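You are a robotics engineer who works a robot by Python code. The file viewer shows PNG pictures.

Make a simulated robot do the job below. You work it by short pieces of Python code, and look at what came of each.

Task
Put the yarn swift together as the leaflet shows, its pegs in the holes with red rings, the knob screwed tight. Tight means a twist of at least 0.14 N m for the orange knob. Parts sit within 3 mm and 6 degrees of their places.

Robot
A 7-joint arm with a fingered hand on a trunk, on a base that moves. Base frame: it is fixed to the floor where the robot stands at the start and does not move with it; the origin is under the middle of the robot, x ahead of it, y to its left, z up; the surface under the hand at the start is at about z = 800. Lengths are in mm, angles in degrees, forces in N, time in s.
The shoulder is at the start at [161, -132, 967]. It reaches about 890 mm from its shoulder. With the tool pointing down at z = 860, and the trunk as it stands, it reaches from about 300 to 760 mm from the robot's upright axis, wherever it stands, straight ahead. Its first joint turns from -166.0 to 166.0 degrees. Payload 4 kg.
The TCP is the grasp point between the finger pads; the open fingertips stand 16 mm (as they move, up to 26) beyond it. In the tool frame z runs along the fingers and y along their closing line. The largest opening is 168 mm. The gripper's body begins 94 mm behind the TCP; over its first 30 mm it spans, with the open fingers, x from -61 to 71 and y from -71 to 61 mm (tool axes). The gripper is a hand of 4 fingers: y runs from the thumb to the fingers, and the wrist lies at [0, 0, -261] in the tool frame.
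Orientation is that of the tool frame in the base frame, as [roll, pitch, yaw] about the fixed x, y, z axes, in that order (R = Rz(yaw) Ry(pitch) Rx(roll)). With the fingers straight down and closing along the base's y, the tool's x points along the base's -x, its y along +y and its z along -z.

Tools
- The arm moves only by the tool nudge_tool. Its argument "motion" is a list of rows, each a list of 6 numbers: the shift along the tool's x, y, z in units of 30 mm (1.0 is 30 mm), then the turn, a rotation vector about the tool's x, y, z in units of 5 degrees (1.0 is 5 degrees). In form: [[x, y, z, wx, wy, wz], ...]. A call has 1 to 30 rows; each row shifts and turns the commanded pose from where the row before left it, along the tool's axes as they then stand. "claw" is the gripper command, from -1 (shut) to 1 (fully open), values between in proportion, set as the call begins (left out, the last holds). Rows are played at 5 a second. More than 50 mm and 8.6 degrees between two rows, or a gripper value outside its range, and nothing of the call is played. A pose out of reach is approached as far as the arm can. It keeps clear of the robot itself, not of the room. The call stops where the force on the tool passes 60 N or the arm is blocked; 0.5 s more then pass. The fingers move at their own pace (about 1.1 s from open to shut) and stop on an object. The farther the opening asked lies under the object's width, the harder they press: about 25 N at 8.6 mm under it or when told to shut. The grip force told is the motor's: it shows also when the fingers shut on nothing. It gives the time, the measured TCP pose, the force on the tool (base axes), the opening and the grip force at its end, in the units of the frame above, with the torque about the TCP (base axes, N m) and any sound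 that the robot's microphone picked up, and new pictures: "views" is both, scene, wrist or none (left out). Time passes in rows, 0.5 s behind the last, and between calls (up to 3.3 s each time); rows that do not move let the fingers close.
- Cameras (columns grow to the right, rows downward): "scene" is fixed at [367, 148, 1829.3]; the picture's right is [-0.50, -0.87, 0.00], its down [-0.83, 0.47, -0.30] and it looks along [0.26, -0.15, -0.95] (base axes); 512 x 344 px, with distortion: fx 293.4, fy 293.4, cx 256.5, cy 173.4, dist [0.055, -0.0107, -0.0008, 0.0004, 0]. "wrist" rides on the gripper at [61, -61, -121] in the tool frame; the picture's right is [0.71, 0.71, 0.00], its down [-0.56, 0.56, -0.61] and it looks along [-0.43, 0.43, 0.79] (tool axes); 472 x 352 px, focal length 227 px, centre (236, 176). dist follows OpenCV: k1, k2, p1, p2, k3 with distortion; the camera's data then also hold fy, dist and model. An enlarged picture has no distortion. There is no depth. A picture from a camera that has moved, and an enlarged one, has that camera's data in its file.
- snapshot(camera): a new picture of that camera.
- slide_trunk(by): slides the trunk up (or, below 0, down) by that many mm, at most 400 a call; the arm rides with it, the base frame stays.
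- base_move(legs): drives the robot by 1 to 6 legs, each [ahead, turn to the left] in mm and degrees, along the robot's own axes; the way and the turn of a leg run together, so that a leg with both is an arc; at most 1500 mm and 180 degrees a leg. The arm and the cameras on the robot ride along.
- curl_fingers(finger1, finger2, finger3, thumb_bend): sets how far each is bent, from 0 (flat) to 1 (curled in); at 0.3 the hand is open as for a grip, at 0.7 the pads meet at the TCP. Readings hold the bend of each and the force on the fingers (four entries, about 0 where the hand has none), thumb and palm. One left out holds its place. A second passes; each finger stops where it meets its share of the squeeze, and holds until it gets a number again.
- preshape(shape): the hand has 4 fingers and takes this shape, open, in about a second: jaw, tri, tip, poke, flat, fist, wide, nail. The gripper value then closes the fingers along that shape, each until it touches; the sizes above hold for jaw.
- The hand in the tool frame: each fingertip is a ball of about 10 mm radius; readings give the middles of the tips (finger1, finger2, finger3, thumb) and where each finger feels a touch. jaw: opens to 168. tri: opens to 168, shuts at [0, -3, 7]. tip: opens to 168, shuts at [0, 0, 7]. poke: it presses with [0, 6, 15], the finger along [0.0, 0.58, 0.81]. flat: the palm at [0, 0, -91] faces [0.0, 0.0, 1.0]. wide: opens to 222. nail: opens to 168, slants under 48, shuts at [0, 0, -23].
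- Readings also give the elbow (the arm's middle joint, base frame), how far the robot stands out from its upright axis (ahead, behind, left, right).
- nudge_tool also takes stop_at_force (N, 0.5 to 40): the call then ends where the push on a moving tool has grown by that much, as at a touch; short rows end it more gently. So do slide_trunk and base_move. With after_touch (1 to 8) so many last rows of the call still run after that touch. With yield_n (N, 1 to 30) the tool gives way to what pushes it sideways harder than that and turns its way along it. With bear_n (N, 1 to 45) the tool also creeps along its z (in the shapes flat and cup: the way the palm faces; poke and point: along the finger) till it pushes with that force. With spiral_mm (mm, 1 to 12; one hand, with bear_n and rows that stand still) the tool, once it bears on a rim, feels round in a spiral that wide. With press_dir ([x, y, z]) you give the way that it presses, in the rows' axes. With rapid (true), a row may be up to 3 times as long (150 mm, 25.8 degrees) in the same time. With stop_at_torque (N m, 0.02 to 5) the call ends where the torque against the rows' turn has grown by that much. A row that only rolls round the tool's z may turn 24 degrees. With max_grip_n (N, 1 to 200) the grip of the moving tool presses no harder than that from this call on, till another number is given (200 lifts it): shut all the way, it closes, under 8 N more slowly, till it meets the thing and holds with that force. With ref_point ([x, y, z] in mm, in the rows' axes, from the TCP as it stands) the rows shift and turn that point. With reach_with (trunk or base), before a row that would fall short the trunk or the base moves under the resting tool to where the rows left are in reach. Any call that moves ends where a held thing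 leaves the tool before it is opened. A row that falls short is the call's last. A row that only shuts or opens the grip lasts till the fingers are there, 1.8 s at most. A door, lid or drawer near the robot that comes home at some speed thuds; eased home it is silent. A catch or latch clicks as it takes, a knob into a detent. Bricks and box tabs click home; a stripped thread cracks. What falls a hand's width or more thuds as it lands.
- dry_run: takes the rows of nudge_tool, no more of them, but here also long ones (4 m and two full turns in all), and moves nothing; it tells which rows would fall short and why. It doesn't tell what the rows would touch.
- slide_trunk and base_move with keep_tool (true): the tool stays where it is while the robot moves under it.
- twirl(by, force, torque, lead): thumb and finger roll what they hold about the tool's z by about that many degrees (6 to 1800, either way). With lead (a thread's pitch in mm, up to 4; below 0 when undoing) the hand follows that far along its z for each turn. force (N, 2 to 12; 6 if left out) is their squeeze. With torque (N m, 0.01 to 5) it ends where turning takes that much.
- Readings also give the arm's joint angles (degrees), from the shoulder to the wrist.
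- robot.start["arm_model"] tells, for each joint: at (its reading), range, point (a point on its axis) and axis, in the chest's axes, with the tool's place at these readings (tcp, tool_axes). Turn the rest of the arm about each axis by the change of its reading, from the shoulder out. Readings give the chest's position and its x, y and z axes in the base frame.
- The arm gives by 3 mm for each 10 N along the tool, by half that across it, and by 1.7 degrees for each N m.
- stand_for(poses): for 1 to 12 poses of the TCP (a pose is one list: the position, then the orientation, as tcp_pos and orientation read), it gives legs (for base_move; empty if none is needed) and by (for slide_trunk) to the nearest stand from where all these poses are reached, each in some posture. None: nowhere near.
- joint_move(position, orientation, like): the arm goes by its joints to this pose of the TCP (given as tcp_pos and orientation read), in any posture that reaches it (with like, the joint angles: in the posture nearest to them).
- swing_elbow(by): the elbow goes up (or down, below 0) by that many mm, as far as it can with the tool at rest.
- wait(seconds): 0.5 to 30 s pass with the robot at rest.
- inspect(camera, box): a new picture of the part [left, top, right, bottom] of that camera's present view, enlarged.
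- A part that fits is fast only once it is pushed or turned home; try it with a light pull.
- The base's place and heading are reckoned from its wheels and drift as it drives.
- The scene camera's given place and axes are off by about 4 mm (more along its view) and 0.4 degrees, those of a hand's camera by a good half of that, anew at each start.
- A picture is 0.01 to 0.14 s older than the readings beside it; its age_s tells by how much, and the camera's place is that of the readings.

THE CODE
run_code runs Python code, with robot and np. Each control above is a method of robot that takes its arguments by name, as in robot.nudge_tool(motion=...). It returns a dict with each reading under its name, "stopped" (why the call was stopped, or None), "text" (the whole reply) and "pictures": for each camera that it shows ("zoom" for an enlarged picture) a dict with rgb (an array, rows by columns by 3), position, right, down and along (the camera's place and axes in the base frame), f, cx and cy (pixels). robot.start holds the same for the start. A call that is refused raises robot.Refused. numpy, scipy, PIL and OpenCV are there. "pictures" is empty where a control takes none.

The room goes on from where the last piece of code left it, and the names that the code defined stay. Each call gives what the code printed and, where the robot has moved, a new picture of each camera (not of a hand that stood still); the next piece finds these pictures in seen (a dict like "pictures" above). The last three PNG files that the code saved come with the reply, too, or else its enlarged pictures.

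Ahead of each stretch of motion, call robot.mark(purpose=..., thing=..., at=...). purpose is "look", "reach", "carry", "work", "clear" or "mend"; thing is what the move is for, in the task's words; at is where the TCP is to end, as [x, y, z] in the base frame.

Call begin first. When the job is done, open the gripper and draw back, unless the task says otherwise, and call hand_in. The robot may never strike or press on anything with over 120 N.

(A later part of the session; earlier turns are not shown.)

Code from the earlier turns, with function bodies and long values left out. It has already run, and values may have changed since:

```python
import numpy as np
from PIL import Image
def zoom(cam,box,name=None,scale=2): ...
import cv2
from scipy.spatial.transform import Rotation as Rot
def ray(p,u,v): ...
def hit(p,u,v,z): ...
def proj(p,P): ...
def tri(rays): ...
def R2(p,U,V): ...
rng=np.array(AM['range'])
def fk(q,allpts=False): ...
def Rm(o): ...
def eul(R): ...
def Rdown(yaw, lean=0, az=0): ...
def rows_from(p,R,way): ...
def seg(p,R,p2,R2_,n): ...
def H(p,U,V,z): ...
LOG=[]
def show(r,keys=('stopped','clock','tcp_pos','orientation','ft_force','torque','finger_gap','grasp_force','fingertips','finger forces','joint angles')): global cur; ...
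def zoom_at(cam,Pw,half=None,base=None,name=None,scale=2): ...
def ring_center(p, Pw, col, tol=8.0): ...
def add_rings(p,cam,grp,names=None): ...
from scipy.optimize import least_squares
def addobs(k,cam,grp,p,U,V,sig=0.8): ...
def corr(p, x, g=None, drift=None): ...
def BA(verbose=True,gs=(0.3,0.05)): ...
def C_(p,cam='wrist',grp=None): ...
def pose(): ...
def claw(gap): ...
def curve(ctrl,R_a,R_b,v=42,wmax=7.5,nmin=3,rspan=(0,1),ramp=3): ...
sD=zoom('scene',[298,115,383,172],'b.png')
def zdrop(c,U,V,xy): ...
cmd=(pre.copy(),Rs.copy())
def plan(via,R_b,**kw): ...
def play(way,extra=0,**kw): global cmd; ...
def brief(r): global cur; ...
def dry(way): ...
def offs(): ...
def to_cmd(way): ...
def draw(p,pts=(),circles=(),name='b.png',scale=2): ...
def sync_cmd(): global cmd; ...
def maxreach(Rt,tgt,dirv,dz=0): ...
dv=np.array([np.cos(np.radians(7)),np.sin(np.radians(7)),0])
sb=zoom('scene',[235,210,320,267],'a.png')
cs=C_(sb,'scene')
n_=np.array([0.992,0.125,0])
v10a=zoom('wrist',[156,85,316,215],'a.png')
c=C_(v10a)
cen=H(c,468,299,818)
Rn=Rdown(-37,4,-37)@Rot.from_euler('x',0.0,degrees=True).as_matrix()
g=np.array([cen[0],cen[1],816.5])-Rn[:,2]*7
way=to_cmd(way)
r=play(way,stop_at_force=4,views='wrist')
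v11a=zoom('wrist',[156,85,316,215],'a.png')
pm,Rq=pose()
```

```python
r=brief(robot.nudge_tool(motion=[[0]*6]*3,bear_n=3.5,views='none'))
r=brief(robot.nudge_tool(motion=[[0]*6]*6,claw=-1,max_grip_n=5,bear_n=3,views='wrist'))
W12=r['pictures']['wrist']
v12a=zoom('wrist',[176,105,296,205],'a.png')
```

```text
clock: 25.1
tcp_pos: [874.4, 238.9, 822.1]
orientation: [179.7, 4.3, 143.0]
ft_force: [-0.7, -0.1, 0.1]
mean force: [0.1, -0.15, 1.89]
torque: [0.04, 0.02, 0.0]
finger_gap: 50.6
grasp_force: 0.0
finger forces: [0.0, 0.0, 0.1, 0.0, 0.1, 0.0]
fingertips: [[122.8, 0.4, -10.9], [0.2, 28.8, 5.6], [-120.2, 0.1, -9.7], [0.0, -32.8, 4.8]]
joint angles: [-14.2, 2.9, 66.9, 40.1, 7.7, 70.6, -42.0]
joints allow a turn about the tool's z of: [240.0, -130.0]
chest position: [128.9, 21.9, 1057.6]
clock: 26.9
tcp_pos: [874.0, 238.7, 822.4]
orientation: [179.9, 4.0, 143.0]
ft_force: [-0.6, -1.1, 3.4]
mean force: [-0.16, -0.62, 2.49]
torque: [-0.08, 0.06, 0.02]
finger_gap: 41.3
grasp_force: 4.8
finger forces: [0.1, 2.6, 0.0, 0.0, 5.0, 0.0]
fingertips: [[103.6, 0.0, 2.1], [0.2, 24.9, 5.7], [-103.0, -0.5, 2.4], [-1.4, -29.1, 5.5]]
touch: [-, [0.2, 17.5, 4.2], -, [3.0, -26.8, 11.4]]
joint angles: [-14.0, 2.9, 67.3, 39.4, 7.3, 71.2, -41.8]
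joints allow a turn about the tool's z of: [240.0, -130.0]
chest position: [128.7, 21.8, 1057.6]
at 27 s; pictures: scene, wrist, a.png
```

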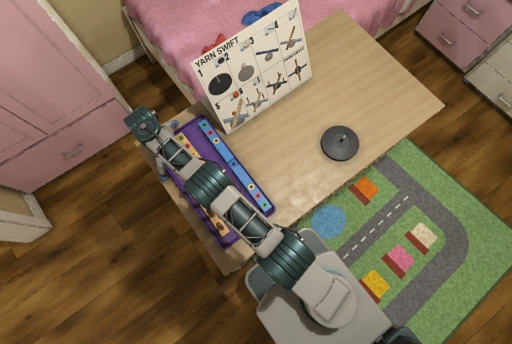

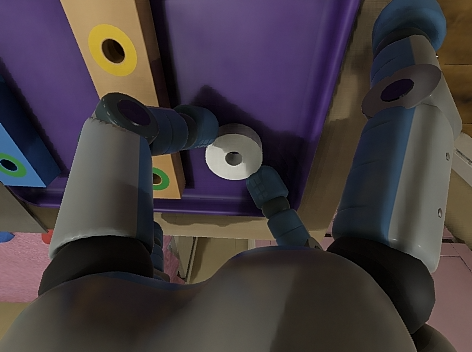

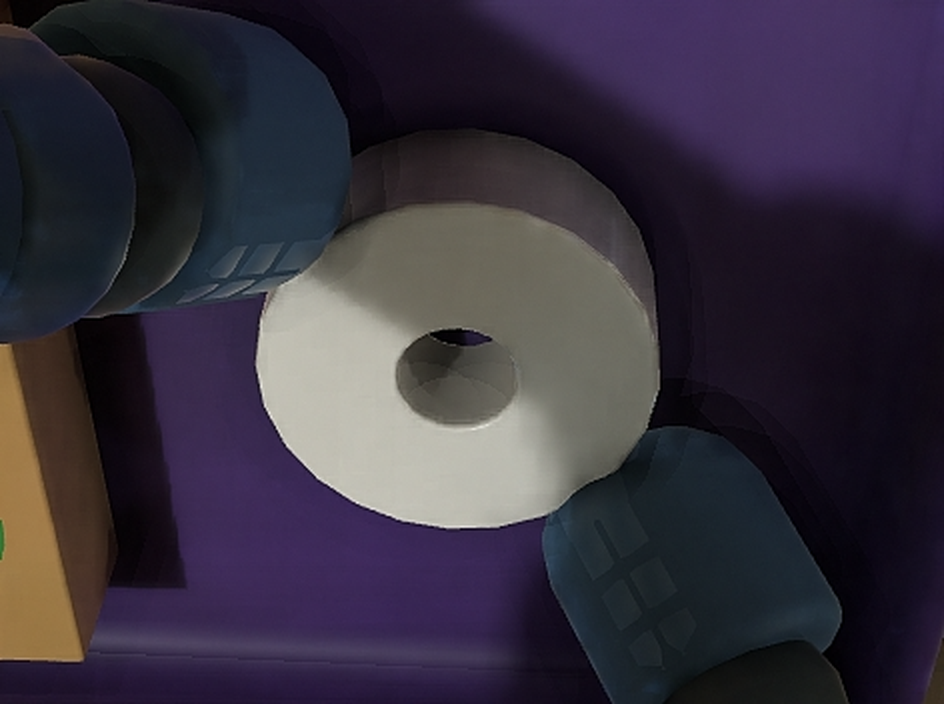

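```python
sync_cmd()
p,R=cmd
robot.mark(purpose='carry',thing='white spacer onto the spindle',at=[590,-323,842])
r=play([(p+[0,0,d],R) for d in (1.5,4,8,13,16)],views='wrist')
W13=r['pictures']['wrist']
v13a=zoom('wrist',[176,105,296,205],'a.png')
```

```text
cmd [876.  239.7 820. ] [179.9   4.  143. ] meas-cmd [-2.  -1.   2.4] [-0.02, -0.04, -0.01]
clock: 29.0
tcp_pos: [875.3, 238.0, 836.0]
orientation: [179.8, 4.1, 143.0]
ft_force: [-0.5, -0.1, 0.6]
torque: [0.02, 0.0, 0.02]
finger_gap: 41.4
grasp_force: 4.8
finger forces: [0.1, 2.4, 0.0, 0.1, 2.3, 0.0]
fingertips: [[102.5, -0.1, 3.3], [0.2, 24.9, 5.7], [-102.2, 0.0, 3.1], [-1.4, -29.1, 5.5]]
touch: [-, [-0.3, 16.8, 4.2], -, [1.3, -20.4, 4.8]]
joint angles: [-13.7, 2.6, 66.8, 37.7, 8.0, 73.3, -42.5]
joints allow a turn about the tool's z of: [240.0, -130.0]
chest position: [128.9, 22.0, 1057.6]
meas-cmd [-0.7 -1.7 -0. ] [0.0, -0.18, -0.0]
at 29 s; pictures: scene, wrist, a.png
```

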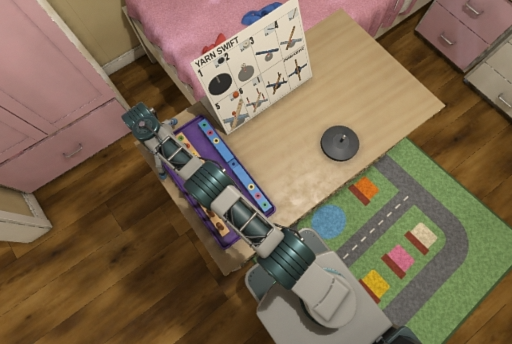

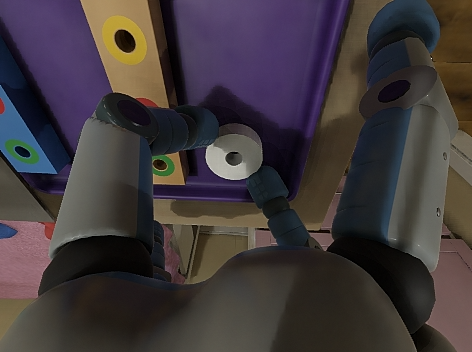

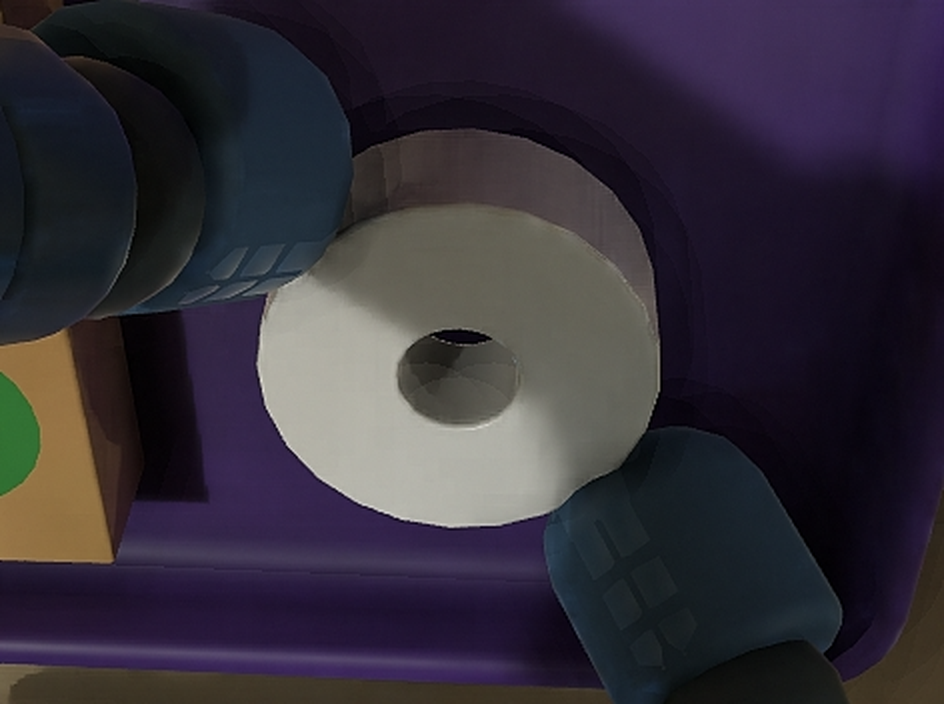

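```python
p,R=cmd
tgt=np.array([590.,-323,905])
way=plan([p+[-8,-3,110],[740,170,975],[640,-80,955],tgt+[0,0,50],tgt],R,v=32,ramp=4)
print(np.array([w_[0] for w_ in way]))
r=play(way,views='wrist')
W14=r['pictures']['wrist']
v14a=zoom('wrist',[176,105,296,205],'a.png')
v14b=zoom('wrist',[136,20,336,170],'b.png')
```

```text
[[ 875.3  239.4  842.3]
 [ 872.7  238.   856.2]
 [ 865.2  233.4  876.3]
 [ 849.8  221.7  899.1]
 [ 830.7  203.8  916.5]
 [ 811.1  182.4  928.8]
 [ 792.1  158.8  937.4]
 [ 774.1  133.7  943.6]
 [ 757.   107.5  947.9]
 [ 740.9   80.6  951. ]
 [ 725.6   53.1  953. ]
 [ 711.2   25.   954.2]
 [ 697.6   -3.4  954.8]
 [ 684.6  -32.1  954.8]
 [ 672.4  -61.2  954.3]
 [ 660.7  -90.5  953.3]
 [ 649.7 -120.   951.9]
 [ 639.2 -149.7  949.9]
 [ 629.3 -179.5  947.5]
 [ 619.9 -209.5  944.3]
 [ 611.1 -239.5  940.3]
 [ 602.9 -269.4  934.8]
 [ 596.2 -296.   927.5]
 [ 592.  -314.   918.9]
 [ 590.2 -322.1  909.6]
 [ 590.  -323.   905. ]]
clock: 35.3
tcp_pos: [591.1, -323.8, 904.2]
orientation: [-179.9, 3.9, 143.0]
ft_force: [0.5, 0.0, 0.0]
torque: [-0.02, -0.02, -0.03]
finger_gap: 40.3
grasp_force: 4.9
finger forces: [0.1, 2.5, 0.0, 0.1, 2.6, 0.1]
fingertips: [[102.5, -0.1, 3.3], [0.2, 24.9, 5.7], [-102.2, 0.0, 3.1], [0.1, -29.2, 5.7]]
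touch: [-, [-1.3, 16.6, 4.9], -, [0.8, -20.4, 5.4]]
joint angles: [30.0, 27.2, 12.6, 112.4, -1.3, 51.2, -102.2]
joints allow a turn about the tool's z of: [280.0, -80.0]
chest position: [140.6, 11.1, 1050.4]
meas-cmd [ 1.1 -0.8 -0.8] [-0.11, 0.16, -0.02]
at 35 s; pictures: scene, wrist, a.png, b.png
```

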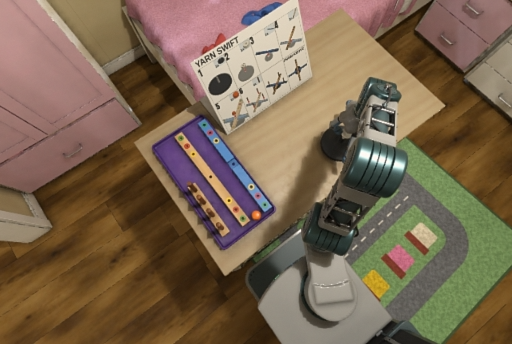

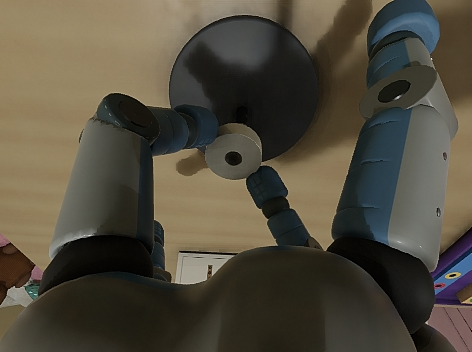

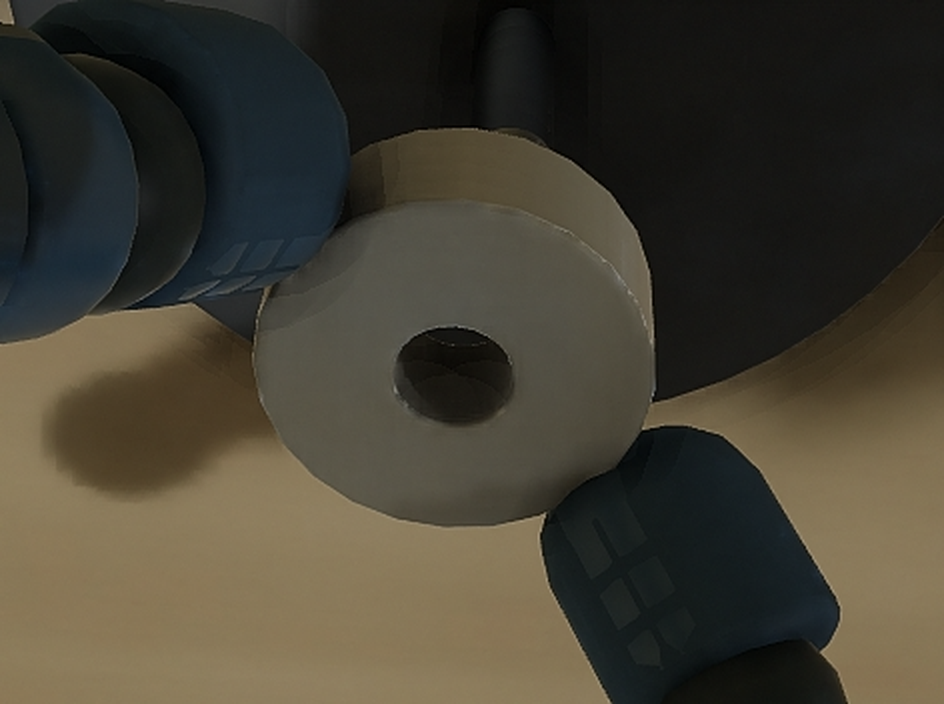

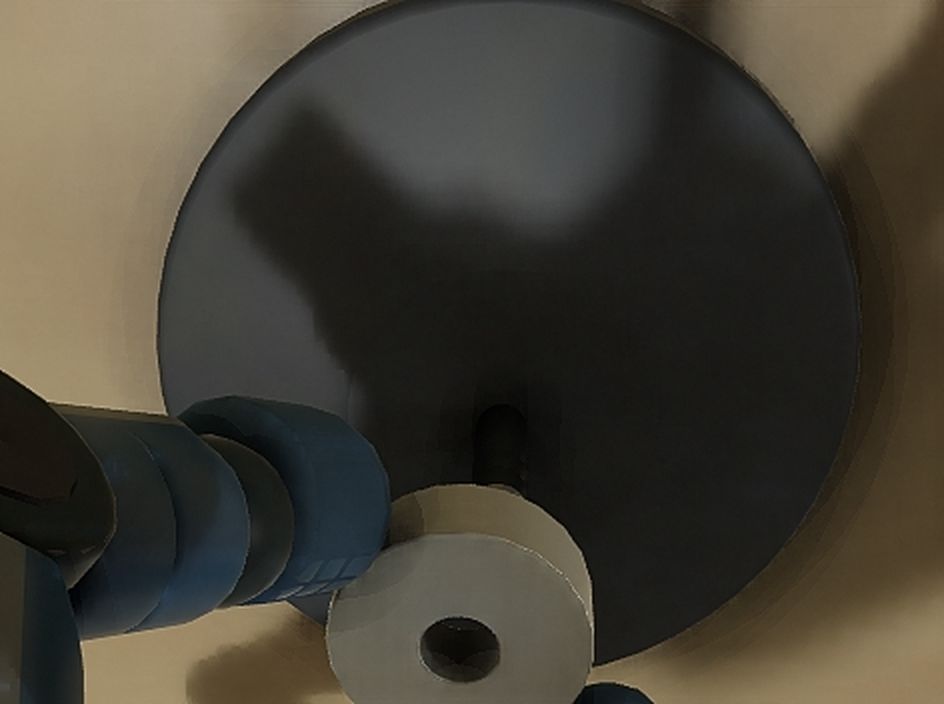

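```python
def bright(p,name,gam=0.5,scale=2,lo=None,hi=None):
    a=p['rgb'].astype(np.float32)
    lo=0 if lo is None else lo; hi=255 if hi is None else hi
    a=(np.clip((a-lo)/(hi-lo),0,1)**gam*255).astype(np.uint8)
    Image.fromarray(cv2.resize(a,None,fx=scale,fy=scale,interpolation=cv2.INTER_CUBIC)).save(name)
v14c=zoom('wrist',[128,2,358,174])
v14d=zoom('wrist',[195,62,290,133])
bright(v14c,'a.png',0.6); bright(v14d,'b.png',0.8,lo=8,hi=70); bright(sD,'c.png',0.7)
print(cur['chest axes'],cur['robot x, y, heading'])
```

```text
[[0.9925, 0.1224, 0.0004], [-0.1224, 0.9925, -0.0006], [-0.0004, 0.0006, 1.0]] [142.0, 10.0, 7.0]
at 35 s; pictures: a.png, b.png, c.png
```

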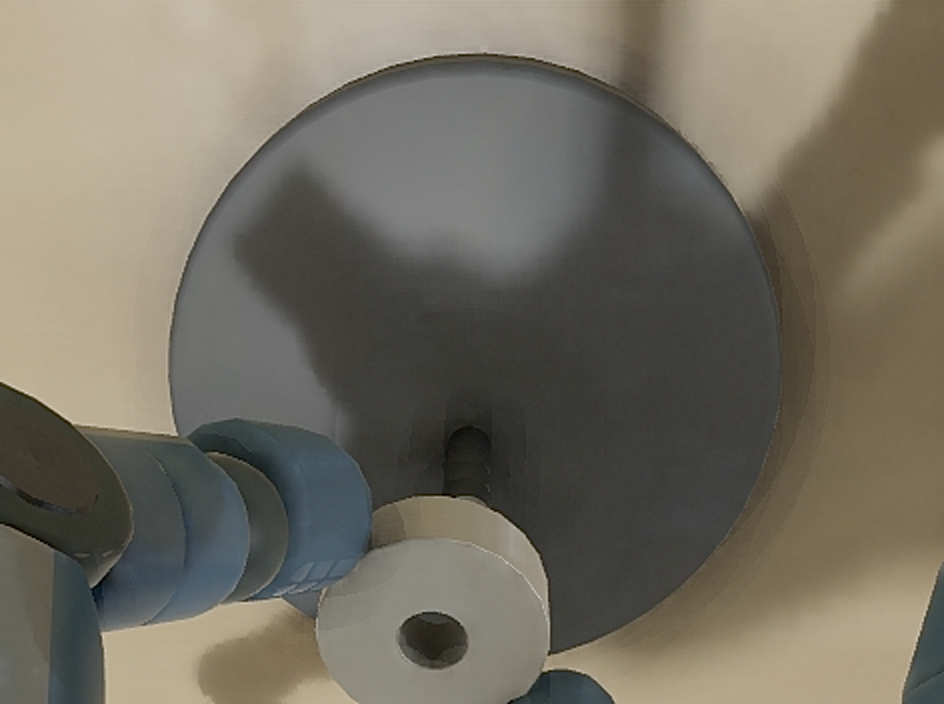

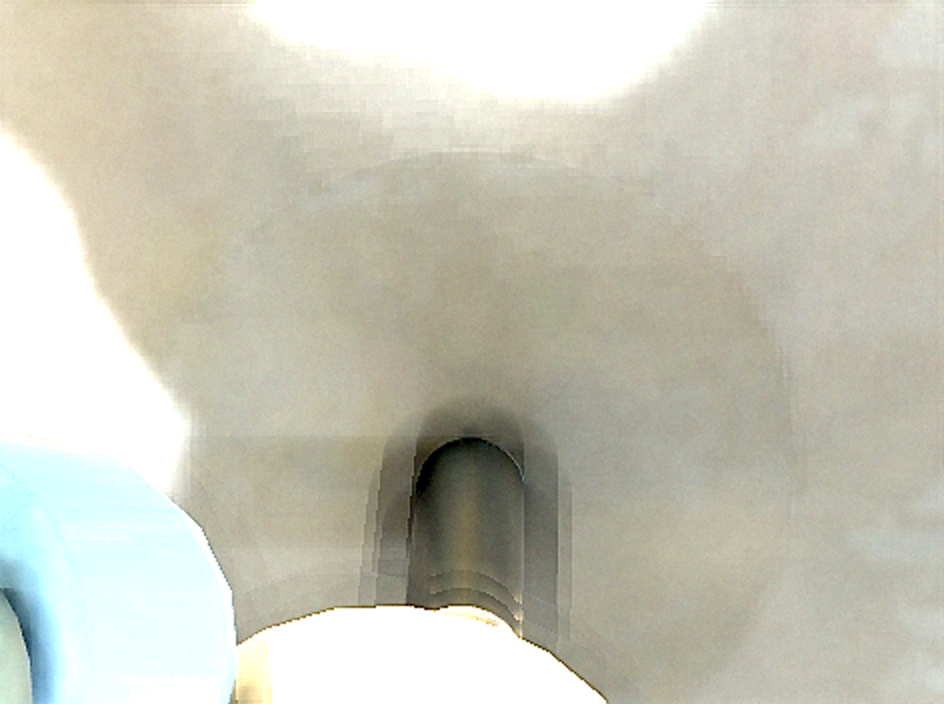

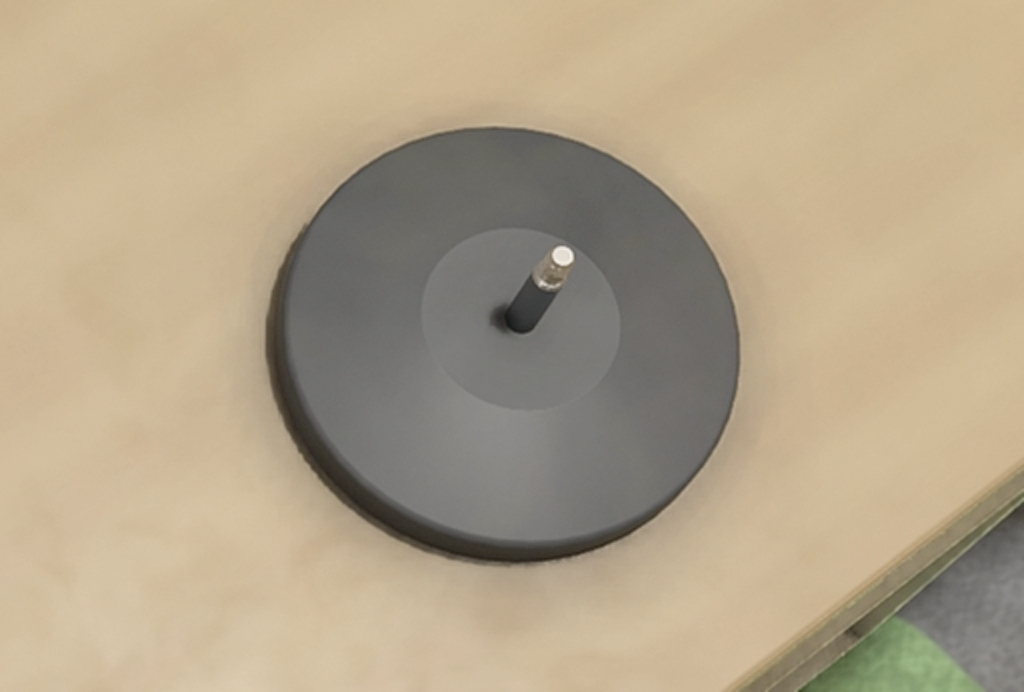

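```python
from scipy.ndimage import map_coordinates, gaussian_filter
def circ(cen,rad,ang,n=(0,0,1)):
    n=np.array(n,float); n/=np.linalg.norm(n); e1=np.array([1.,0,0])-n*n[0]; e1/=np.linalg.norm(e1); e2=np.cross(n,e1)
    a=np.radians(np.array(ang,float))[:,None]; return np.array(cen)+rad*(np.cos(a)*e1+np.sin(a)*e2)
def projs(p,Q):
    q=np.array(Q)-p['position']; d=q@p['along']; return np.c_[p['cx']+p['f']*(q@p['right'])/d,p['cy']+p['f']*(q@p['down'])/d]
def edge_pts(p,uv,nrm,span=6,sign=0,chan=None,minc=2):
    img=p['rgb'].astype(float); g_=img.mean(2) if chan is None else img@np.array(chan,float)
    g_=gaussian_filter(g_,0.6); t=np.arange(-span,span+.01,0.25); out=[]; h,wd=g_.shape
    for q,n in zip(uv,nrm):
        xy=q+t[:,None]*n
        if xy.min()<1 or xy[:,0].max()>wd-1 or xy[:,1].max()>h-1: continue
        pr=map_coordinates(g_,[xy[:,1]-.5,xy[:,0]-.5],order=3,prefilter=False); d=np.gradient(pr,0.25)
        d=np.abs(d) if sign==0 else d*sign
        i=int(np.argmax(d))
        if 0<i<len(t)-1 and d[i]>minc:
            dd=(d[i-1]-d[i+1])/(2*(d[i-1]-2*d[i]+d[i+1])+1e-9); out.append(q+(t[i]+dd*0.25)*n)
    return np.array(out)
def circle_edges(p,cen,rad,ang,n=(0,0,1),**kw):
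    ang=np.array(ang,float); uv=projs(p,circ(cen,rad,ang,n)); tg=projs(p,circ(cen,rad,ang+1,n))-projs(p,circ(cen,rad,ang-1,n))
    nr=np.c_[tg[:,1],-tg[:,0]]; nr/=np.linalg.norm(nr,axis=1)[:,None]
    nr*=np.sign(((uv-proj(p,cen))*nr).sum(1))[:,None]
    return edge_pts(p,uv,nr,**kw)
def backproj(p,uv,cen,n=(0,0,1)):
    n=np.array(n,float); D=p['along']+((uv[:,0]-p['cx'])/p['f'])[:,None]*p['right']+((uv[:,1]-p['cy'])/p['f'])[:,None]*p['down']
    return p['position']+D*(((np.array(cen)-p['position'])@n)/(D@n))[:,None]
def cres(p,uv,cen,rad,n=(0,0,1)): return np.linalg.norm(backproj(p,uv,cen,n)-cen,axis=1)-rad
def mark_pts(p,uvs,name,gam=0.7):
    im=cv2.resize(((p['rgb']/255.)**gam*255).astype(np.uint8),None,fx=2,fy=2,interpolation=cv2.INTER_CUBIC)
    for uv in uvs:
        for u,v in uv: cv2.circle(im,(int(round(2*u-.5)),int(round(2*v-.5))),1,(255,0,0),-1)
    Image.fromarray(im).save(name)
cs=C_(sD,'scene'); cw=C_(v14c)
es=circle_edges(cs,[590,-323,806],70,np.arange(0,360,4),span=9,sign=1)
ew=circle_edges(cw,[590,-323,808],70,np.r_[np.arange(10,290,3),np.arange(-25,-15,2)],span=9,sign=1)
def hullres(p,e,x):
    return np.min([cres(p,e,np.array([x[0],x[1],x[2]+t*x[4]]),x[3]) for t in np.linspace(0,1,9)],axis=0)
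fs=least_squares(lambda x:hullres(cs,es,[x[0],x[1],800,x[2],x[3]]),[590,-323,70,10],loss='soft_l1',f_scale=0.2)
fw=least_squares(lambda x:hullres(cw,ew,[x[0],x[1],x[2],fs.x[2],fs.x[3]]),[590,-323,800],loss='soft_l1',f_scale=0.1)
with np.printoptions(precision=2): print(fs.x,np.median(abs(fs.fun)),fw.x,np.median(abs(fw.fun)))
mark_pts(cs,[es],'a.png'); mark_pts(cw,[ew],'b.png')
```

```text
[ 589.74 -320.45   70.01   13.27] 0.11482811674365223 [ 588.86 -320.88  798.03] 0.07386320955777137
at 35 s; pictures: a.png, b.png
```

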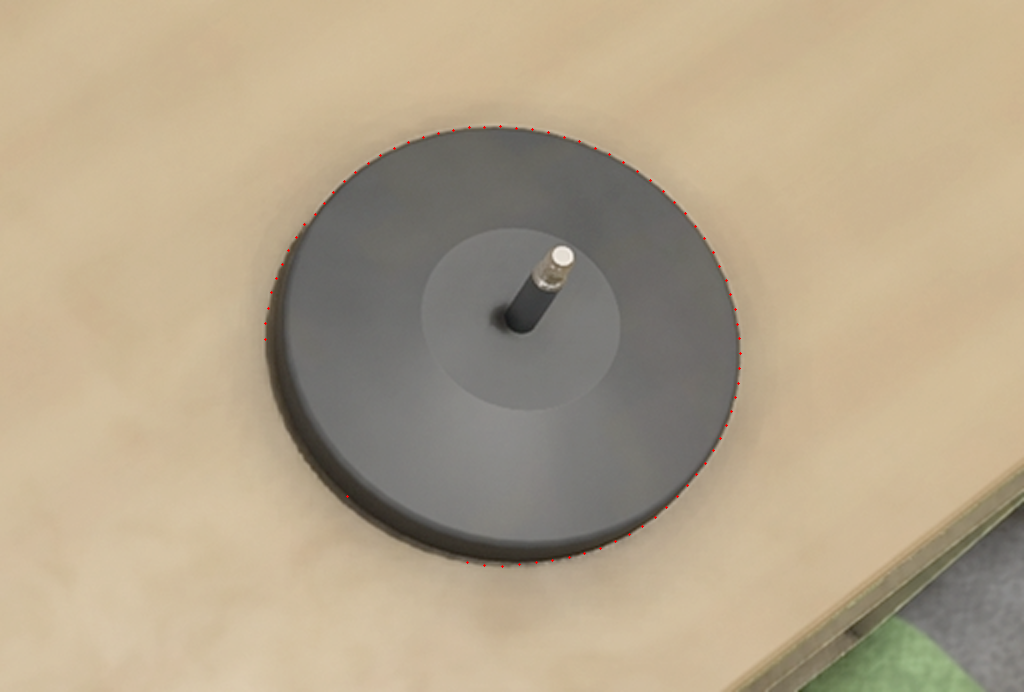

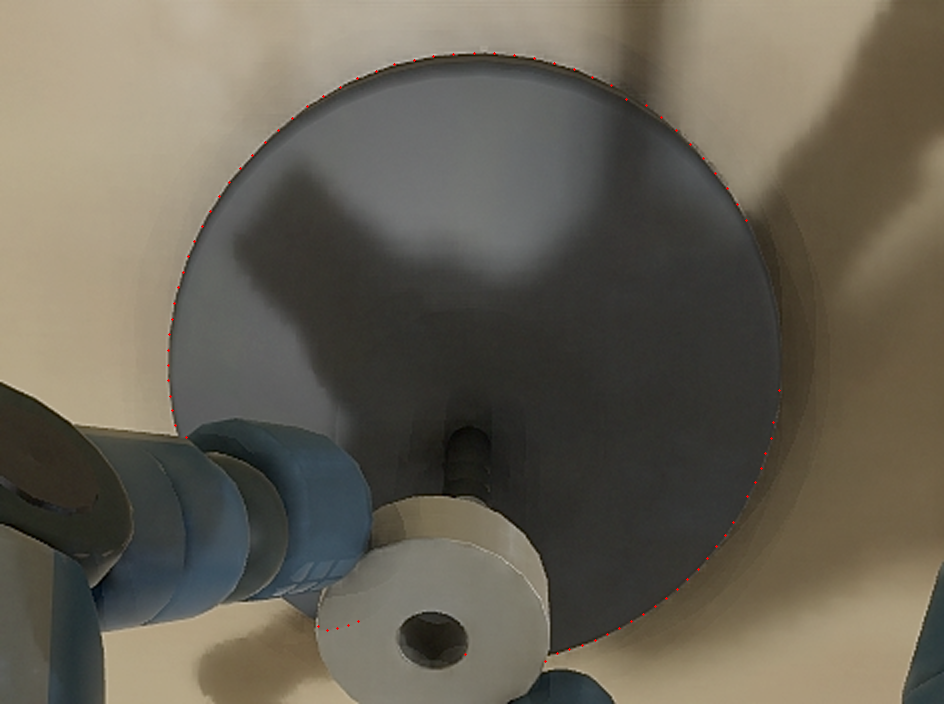

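```python
def fit_spacer(p,c0,name=None,ro=18.9,ri=5.72,hh=13.1,fixn=False):
    x=np.r_[c0,0,0]
    for it in range(3):
        n=np.array([x[3],x[4],1.]); n/=np.linalg.norm(n); sp_=5 if it==0 else 2.5
        az=np.degrees(np.arctan2(*(x[:2]-p['position'][:2])[::-1]))
        eo=circle_edges(p,x[:3],ro,az+np.r_[np.arange(-105,15,4),np.arange(75,200,4)],n,span=sp_,minc=1)
        ei=circle_edges(p,x[:3],ri,az+np.arange(0,360,10),n,span=sp_,minc=1,sign=1)
        eb=circle_edges(p,x[:3]-hh*n,ro,az+np.arange(115,210,4),n,span=sp_,minc=1)
        def res(x):
            n=np.array([x[3],x[4],1.]); n/=np.linalg.norm(n)
            return np.r_[cres(p,eo,x[:3],ro,n),cres(p,ei,x[:3],ri,n),cres(p,eb,x[:3]-hh*n,ro,n),x[3:]*(1000 if fixn else 0.1)]
        f=least_squares(res,x,loss='soft_l1',f_scale=0.08); x=f.x
    if name: mark_pts(p,[eo,ei,eb],name)
    with np.printoptions(precision=2): print('spacer top',x[:3],'tilt deg',np.degrees(x[3:]),'res',np.median(abs(f.fun)))
    return x
ca=C_(v14a)
xs=fit_spacer(ca,H(ca,454,375,899),'a.png')
print('on the floor for reference'); fit_spacer(C_(v11a),H(C_(v11a),478,401,816.4))
fit_spacer(C_(v12a),H(C_(v12a),457,378,816.4))
pm,Rq=pose(); print('in tool',Rq.T@(xs[:3]-pm))
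cd=C_(v14d)
for z in (816,818,820,822): print(z,H(cd,471,437,z),H(cd,417,490,z),H(cd,524,490,z))
cs=C_(sD,'scene'); print(zdrop(cs,521,319,fs.x),zdrop(cs,546.5,279,fs.x),zdrop(cs,562.5,256,fs.x))
```

```text
spacer top [ 588.07 -325.12  897.93] tilt deg [-0.04 -0.12] res 0.067997394065614
on the floor for reference
spacer top [874.47 240.06 818.49] tilt deg [0.11 0.41] res 0.049034341784452096
spacer top [872.25 238.03 817.02] tilt deg [0.01 0.32] res 0.04687753115927151
in tool [ 2.  -2.9  6.1]
816 [ 586.9 -321.3  816. ] [ 592.9 -325.6  816. ] [ 591.3 -315.5  816. ]
818 [ 586.  -321.4  818. ] [ 592.  -325.6  818. ] [ 590.4 -315.6  818. ]
820 [ 585.1 -321.5  820. ] [ 591.1 -325.7  820. ] [ 589.4 -315.8  820. ]
822 [ 584.3 -321.6  822. ] [ 590.2 -325.7  822. ] [ 588.5 -315.9  822. ]
[ 589.4 -320.6  825.3] [ 589.6 -320.5  854.8] [ 589.5 -320.6  871.4]
at 35 s; pictures: a.png
```

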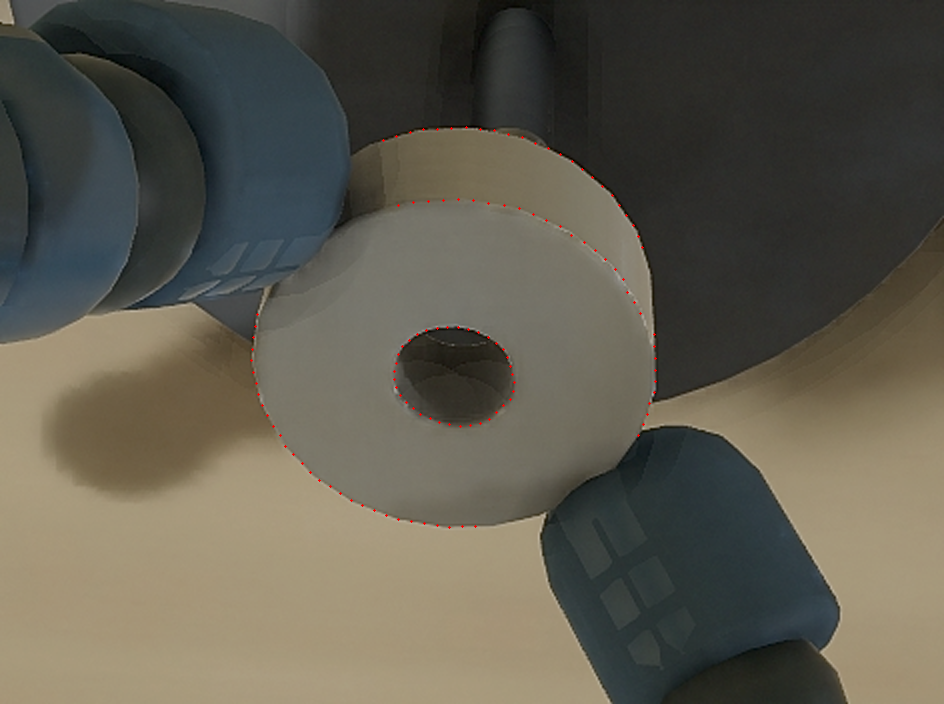

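```python
DISC=dict(R=fs.x[2],h=fs.x[3])
def fit_disc(p,c0,ang,name=None):
    x=np.array(c0,float)
    for sp_ in (7,3):
        e=circle_edges(p,x+[0,0,9],70,ang,span=sp_+2,sign=1)
        f=least_squares(lambda x:hullres(p,e,[x[0],x[1],x[2],DISC['R'],DISC['h']]),x,loss='cauchy',f_scale=0.15); x=f.x
    if name: mark_pts(p,[e],name)
    with np.printoptions(precision=2): print('disc',x,'res',np.median(abs(f.fun)),len(e))
    return x
p,R=cmd
d=np.array([0.9,4.2,-12.5])
r=play([(p+d*[.45,.45,.25],R),(p+d*[.85,.85,.65],R),(p+d*[1,1,.92],R),(p+d,R)],views='wrist')
W15=r['pictures']['wrist']
v15a=zoom('wrist',[176,105,296,205]); v15c=zoom('wrist',[118,2,358,190])
ca=C_(v15a); xs=fit_spacer(ca,H(ca,454,375,885.5),'a.png')
xd=fit_disc(C_(v15c),fw.x,np.arange(25,290,3),'b.png'); print(xd[:2]-xs[:2])
```

```text
clock: 36.6
tcp_pos: [590.8, -319.3, 890.7]
orientation: [-179.9, 3.9, 143.0]
ft_force: [0.5, 0.1, -0.5]
torque: [-0.03, 0.0, 0.01]
finger_gap: 40.3
grasp_force: 4.5
finger forces: [0.0, 2.5, 0.1, 0.1, 2.5, 0.1]
fingertips: [[102.5, -0.1, 3.3], [0.2, 24.9, 5.7], [-102.2, 0.0, 3.1], [0.1, -29.2, 5.7]]
touch: [-, [-0.9, 16.1, 5.0], -, [1.1, -21.8, 6.2]]
joint angles: [29.6, 27.2, 13.4, 114.2, -1.1, 48.5, -101.9]
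joints allow a turn about the tool's z of: [280.0, -80.0]
chest position: [140.6, 11.1, 1050.4]
meas-cmd [-0.1 -0.5 -1.8] [-0.11, 0.16, -0.02]
spacer top [ 590.74 -320.13  885.66] tilt deg [-0.12  0.2 ] res 0.06687073759850293
disc [ 590.96 -320.41  798.5 ] res 0.07078206011532728 76
[ 0.2 -0.3]
at 37 s; pictures: scene, wrist, a.png, b.png
```

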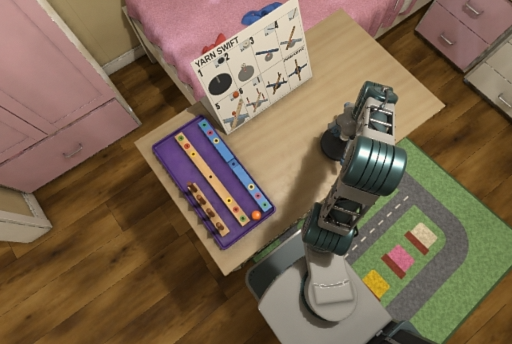

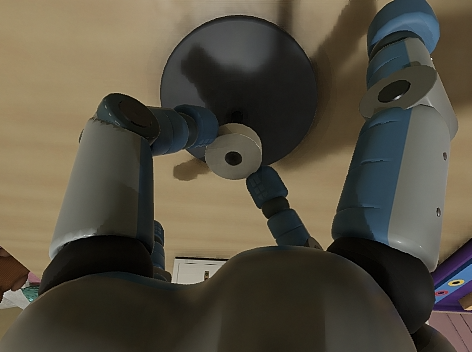

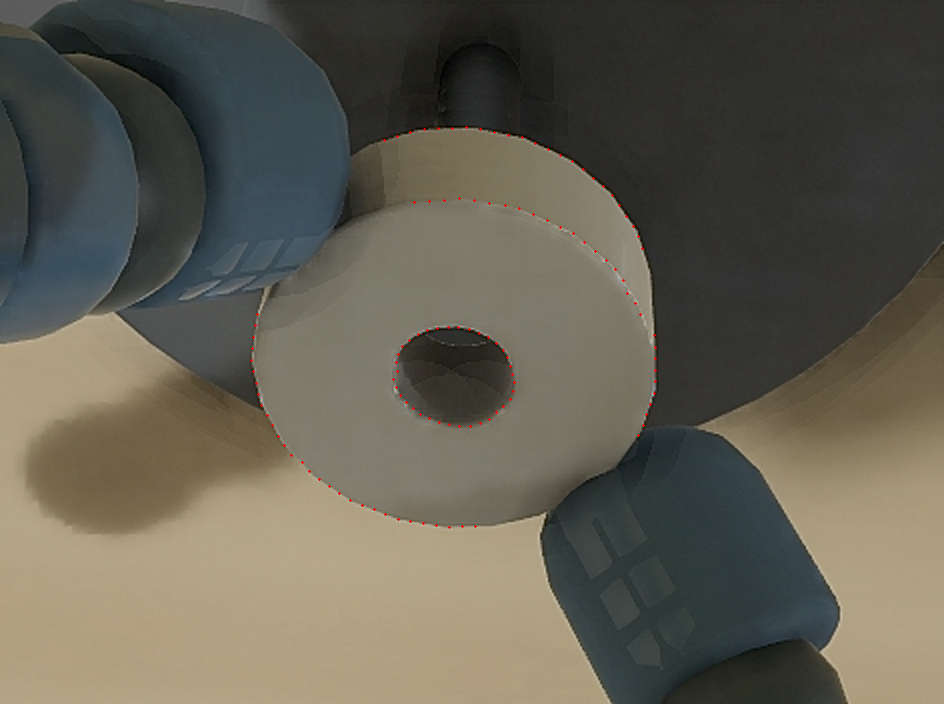

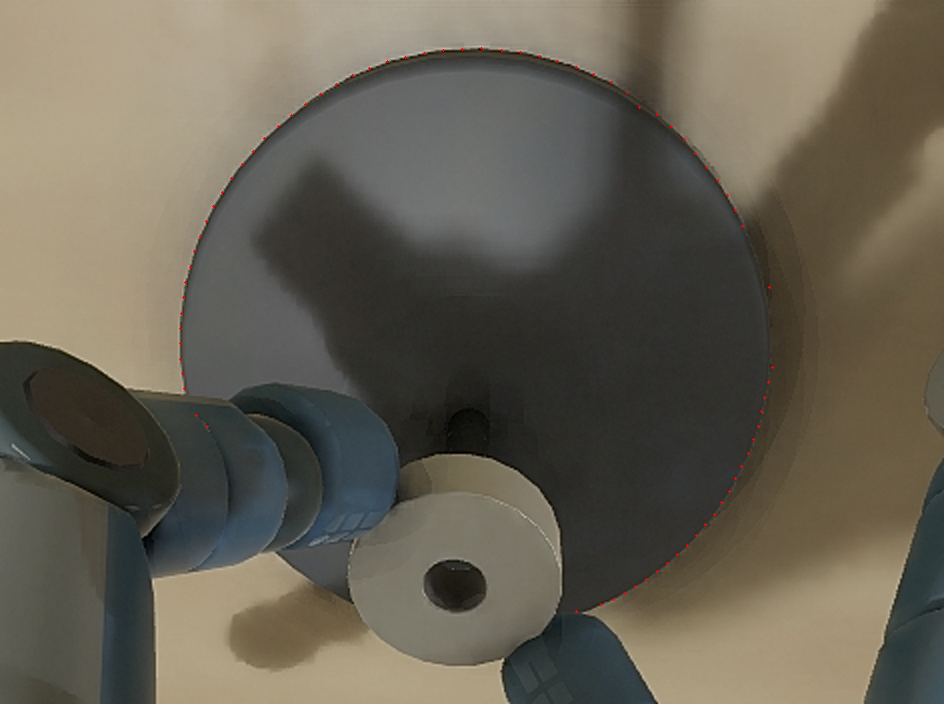

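```python
p,R=cmd
ds=[2,5,8.5,12,15.5,19,22.5,26.5,31,35.5,40,43.5,46,47.5,48.7,49.7,50.7,51.7]
r=play([(p+[0.2,-0.3,-d],R) for d in ds],stop_at_force=2.5,views='wrist')
W16=r['pictures']['wrist']
v16a=zoom('wrist',[176,105,296,205],'a.png')
sync_cmd(); print('went',cmd[0]-p)
```

```text
clock: 40.1
tcp_pos: [589.9, -318.0, 849.2]
orientation: [-179.9, 3.9, 143.0]
ft_force: [1.2, -3.0, -1.3]
torque: [0.0, 0.01, 0.02]
finger_gap: 40.7
grasp_force: 4.9
finger forces: [0.0, 2.2, 0.0, 0.1, 3.3, 0.0]
fingertips: [[102.5, -0.1, 3.3], [0.2, 24.9, 5.7], [-102.2, 0.0, 3.1], [0.3, -28.8, 5.1]]
touch: [-, [-0.7, 18.2, 5.4], -, [0.1, -20.9, 4.9]]
joint angles: [29.5, 27.2, 18.4, 117.1, -1.0, 40.7, -102.1]
joints allow a turn about the tool's z of: [280.0, -80.0]
chest position: [140.8, 10.9, 1050.4]
stopped in row 15: the force on the tool changed by as much as was asked; the commanded pose now lies on the row's line, as far along as the tool got
meas-cmd [0. 0. 0.] [0.0, 0.0, 0.0]
cmd [ 591.5 -320.   850. ] [179.9   3.9 143. ] meas-cmd [-1.6  2.  -0.8] [-0.12, 0.14, -0.02]
went [  0.6  -1.2 -42.5]
at 40 s; pictures: scene, wrist, a.png
```

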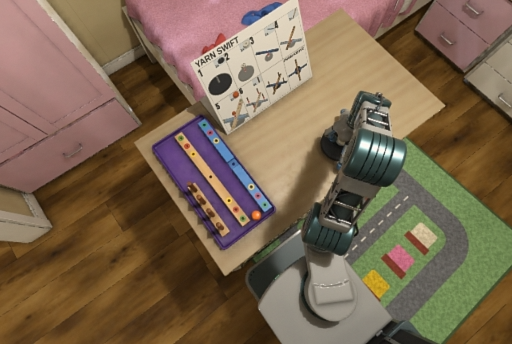

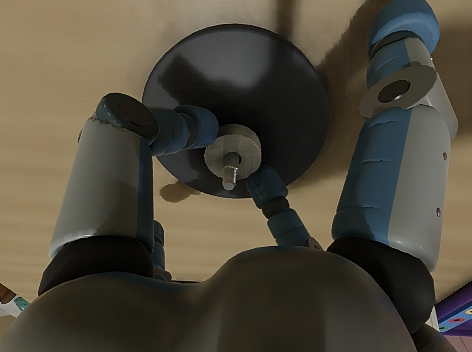

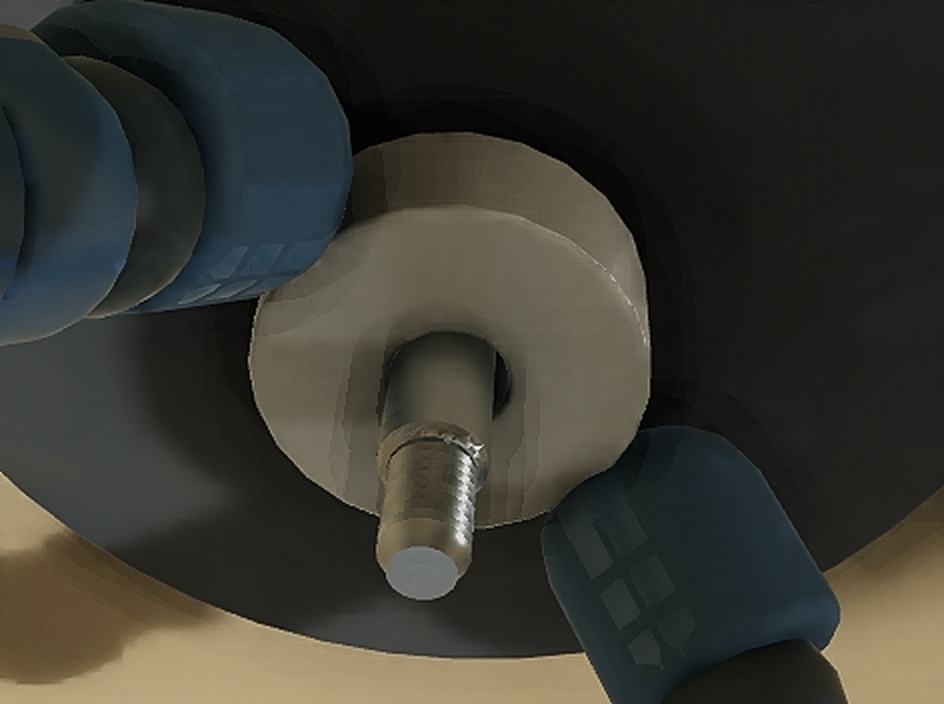

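```python
v16c=zoom('wrist',[118,2,358,210])
ca=C_(v16a); xs=fit_spacer(ca,H(ca,450,380,843),'a.png')
xd=fit_disc(C_(v16c),xd,np.r_[np.arange(55,290,3),np.arange(-20,20,3)],'b.png'); print(xd-xs[:3])
print('tip',zdrop(ca,422,573,xd),'hole',H(ca,450,380,xs[2]))
```

```text
spacer top [ 590.09 -319.97  844.91] tilt deg [0.03 0.46] res 0.057005711906924716
disc [ 590.41 -320.77  799.75] res 0.06602485329585761 59
[  0.3  -0.8 -45.2]
tip [ 590.4 -320.7  871.1] hole [ 590.  -319.9  844.9]
at 40 s; pictures: a.png, b.png
```

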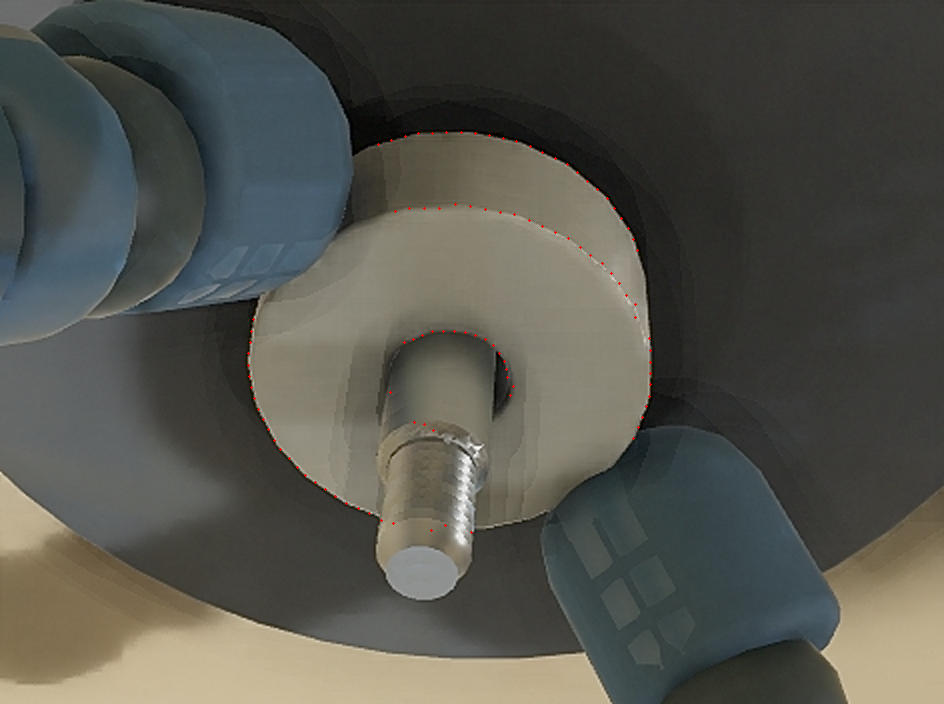

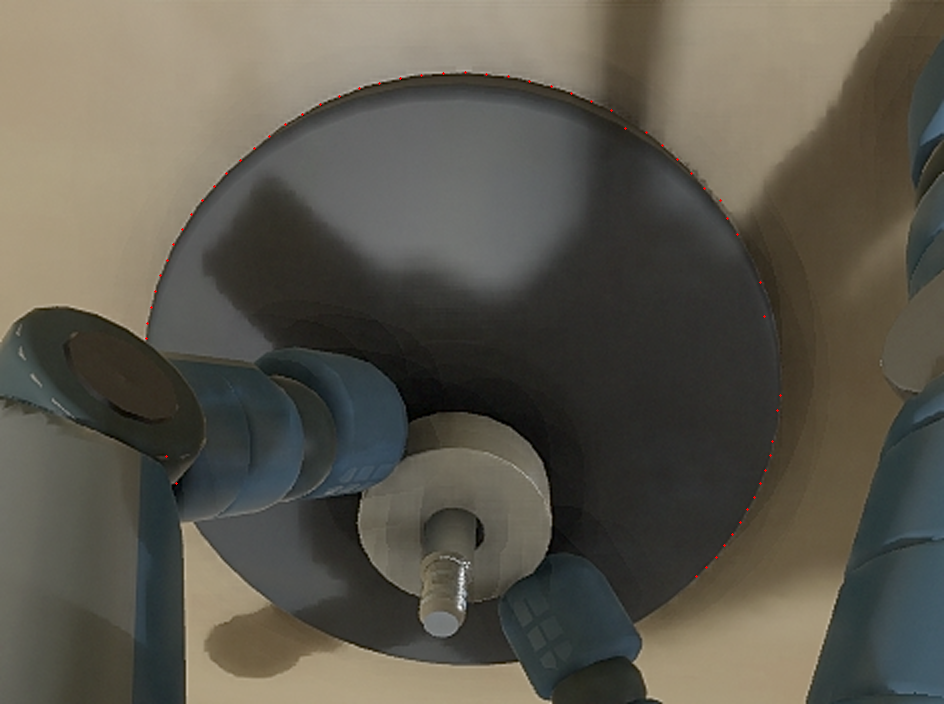

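```python
p,R=cmd
r=play([(p+[0.4,-1.3,-d],R) for d in (1.5,3.5,5,6.2,7.2,8.0)],stop_at_force=4,views='wrist')
v17a=zoom('wrist',[176,105,296,205]); v17c=zoom('wrist',[118,2,358,210])
ca=C_(v17a); xs=fit_spacer(ca,H(ca,450,380,838),'a.png')
xd=fit_disc(C_(v17c),xd,np.r_[np.arange(55,290,3),np.arange(-20,20,3)]); print(xd-xs[:3])
```

```text
clock: 42.0
tcp_pos: [591.4, -320.0, 845.3]
orientation: [-179.9, 3.9, 143.0]
ft_force: [-2.1, 1.1, -1.6]
torque: [0.01, 0.0, 0.05]
finger_gap: 39.3
grasp_force: 4.8
finger forces: [0.0, 3.4, 0.0, 0.0, 3.4, 0.0]
fingertips: [[102.5, -0.1, 3.3], [0.2, 24.9, 5.7], [-102.2, 0.0, 3.1], [-0.6, -28.1, 5.6]]
touch: [-, [-0.4, 16.8, 5.9], -, [-0.3, -20.3, 5.6]]
joint angles: [29.7, 27.0, 19.4, 116.7, -1.0, 40.1, -102.1]
joints allow a turn about the tool's z of: [280.0, -80.0]
chest position: [140.6, 11.2, 1050.4]
stopped in row 6: the force on the tool changed by as much as was asked; the commanded pose now lies on the row's line, as far along as the tool got
meas-cmd [0. 0. 0.] [0.0, 0.0, 0.0]
spacer top [ 591.67 -321.3   838.21] tilt deg [0.17 0.98] res 0.057204325240764575
disc [ 591.12 -321.2   797.88] res 0.06725658577600768 55
[ -0.6   0.1 -40.3]
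at 42 s; pictures: scene, wrist, a.png
```

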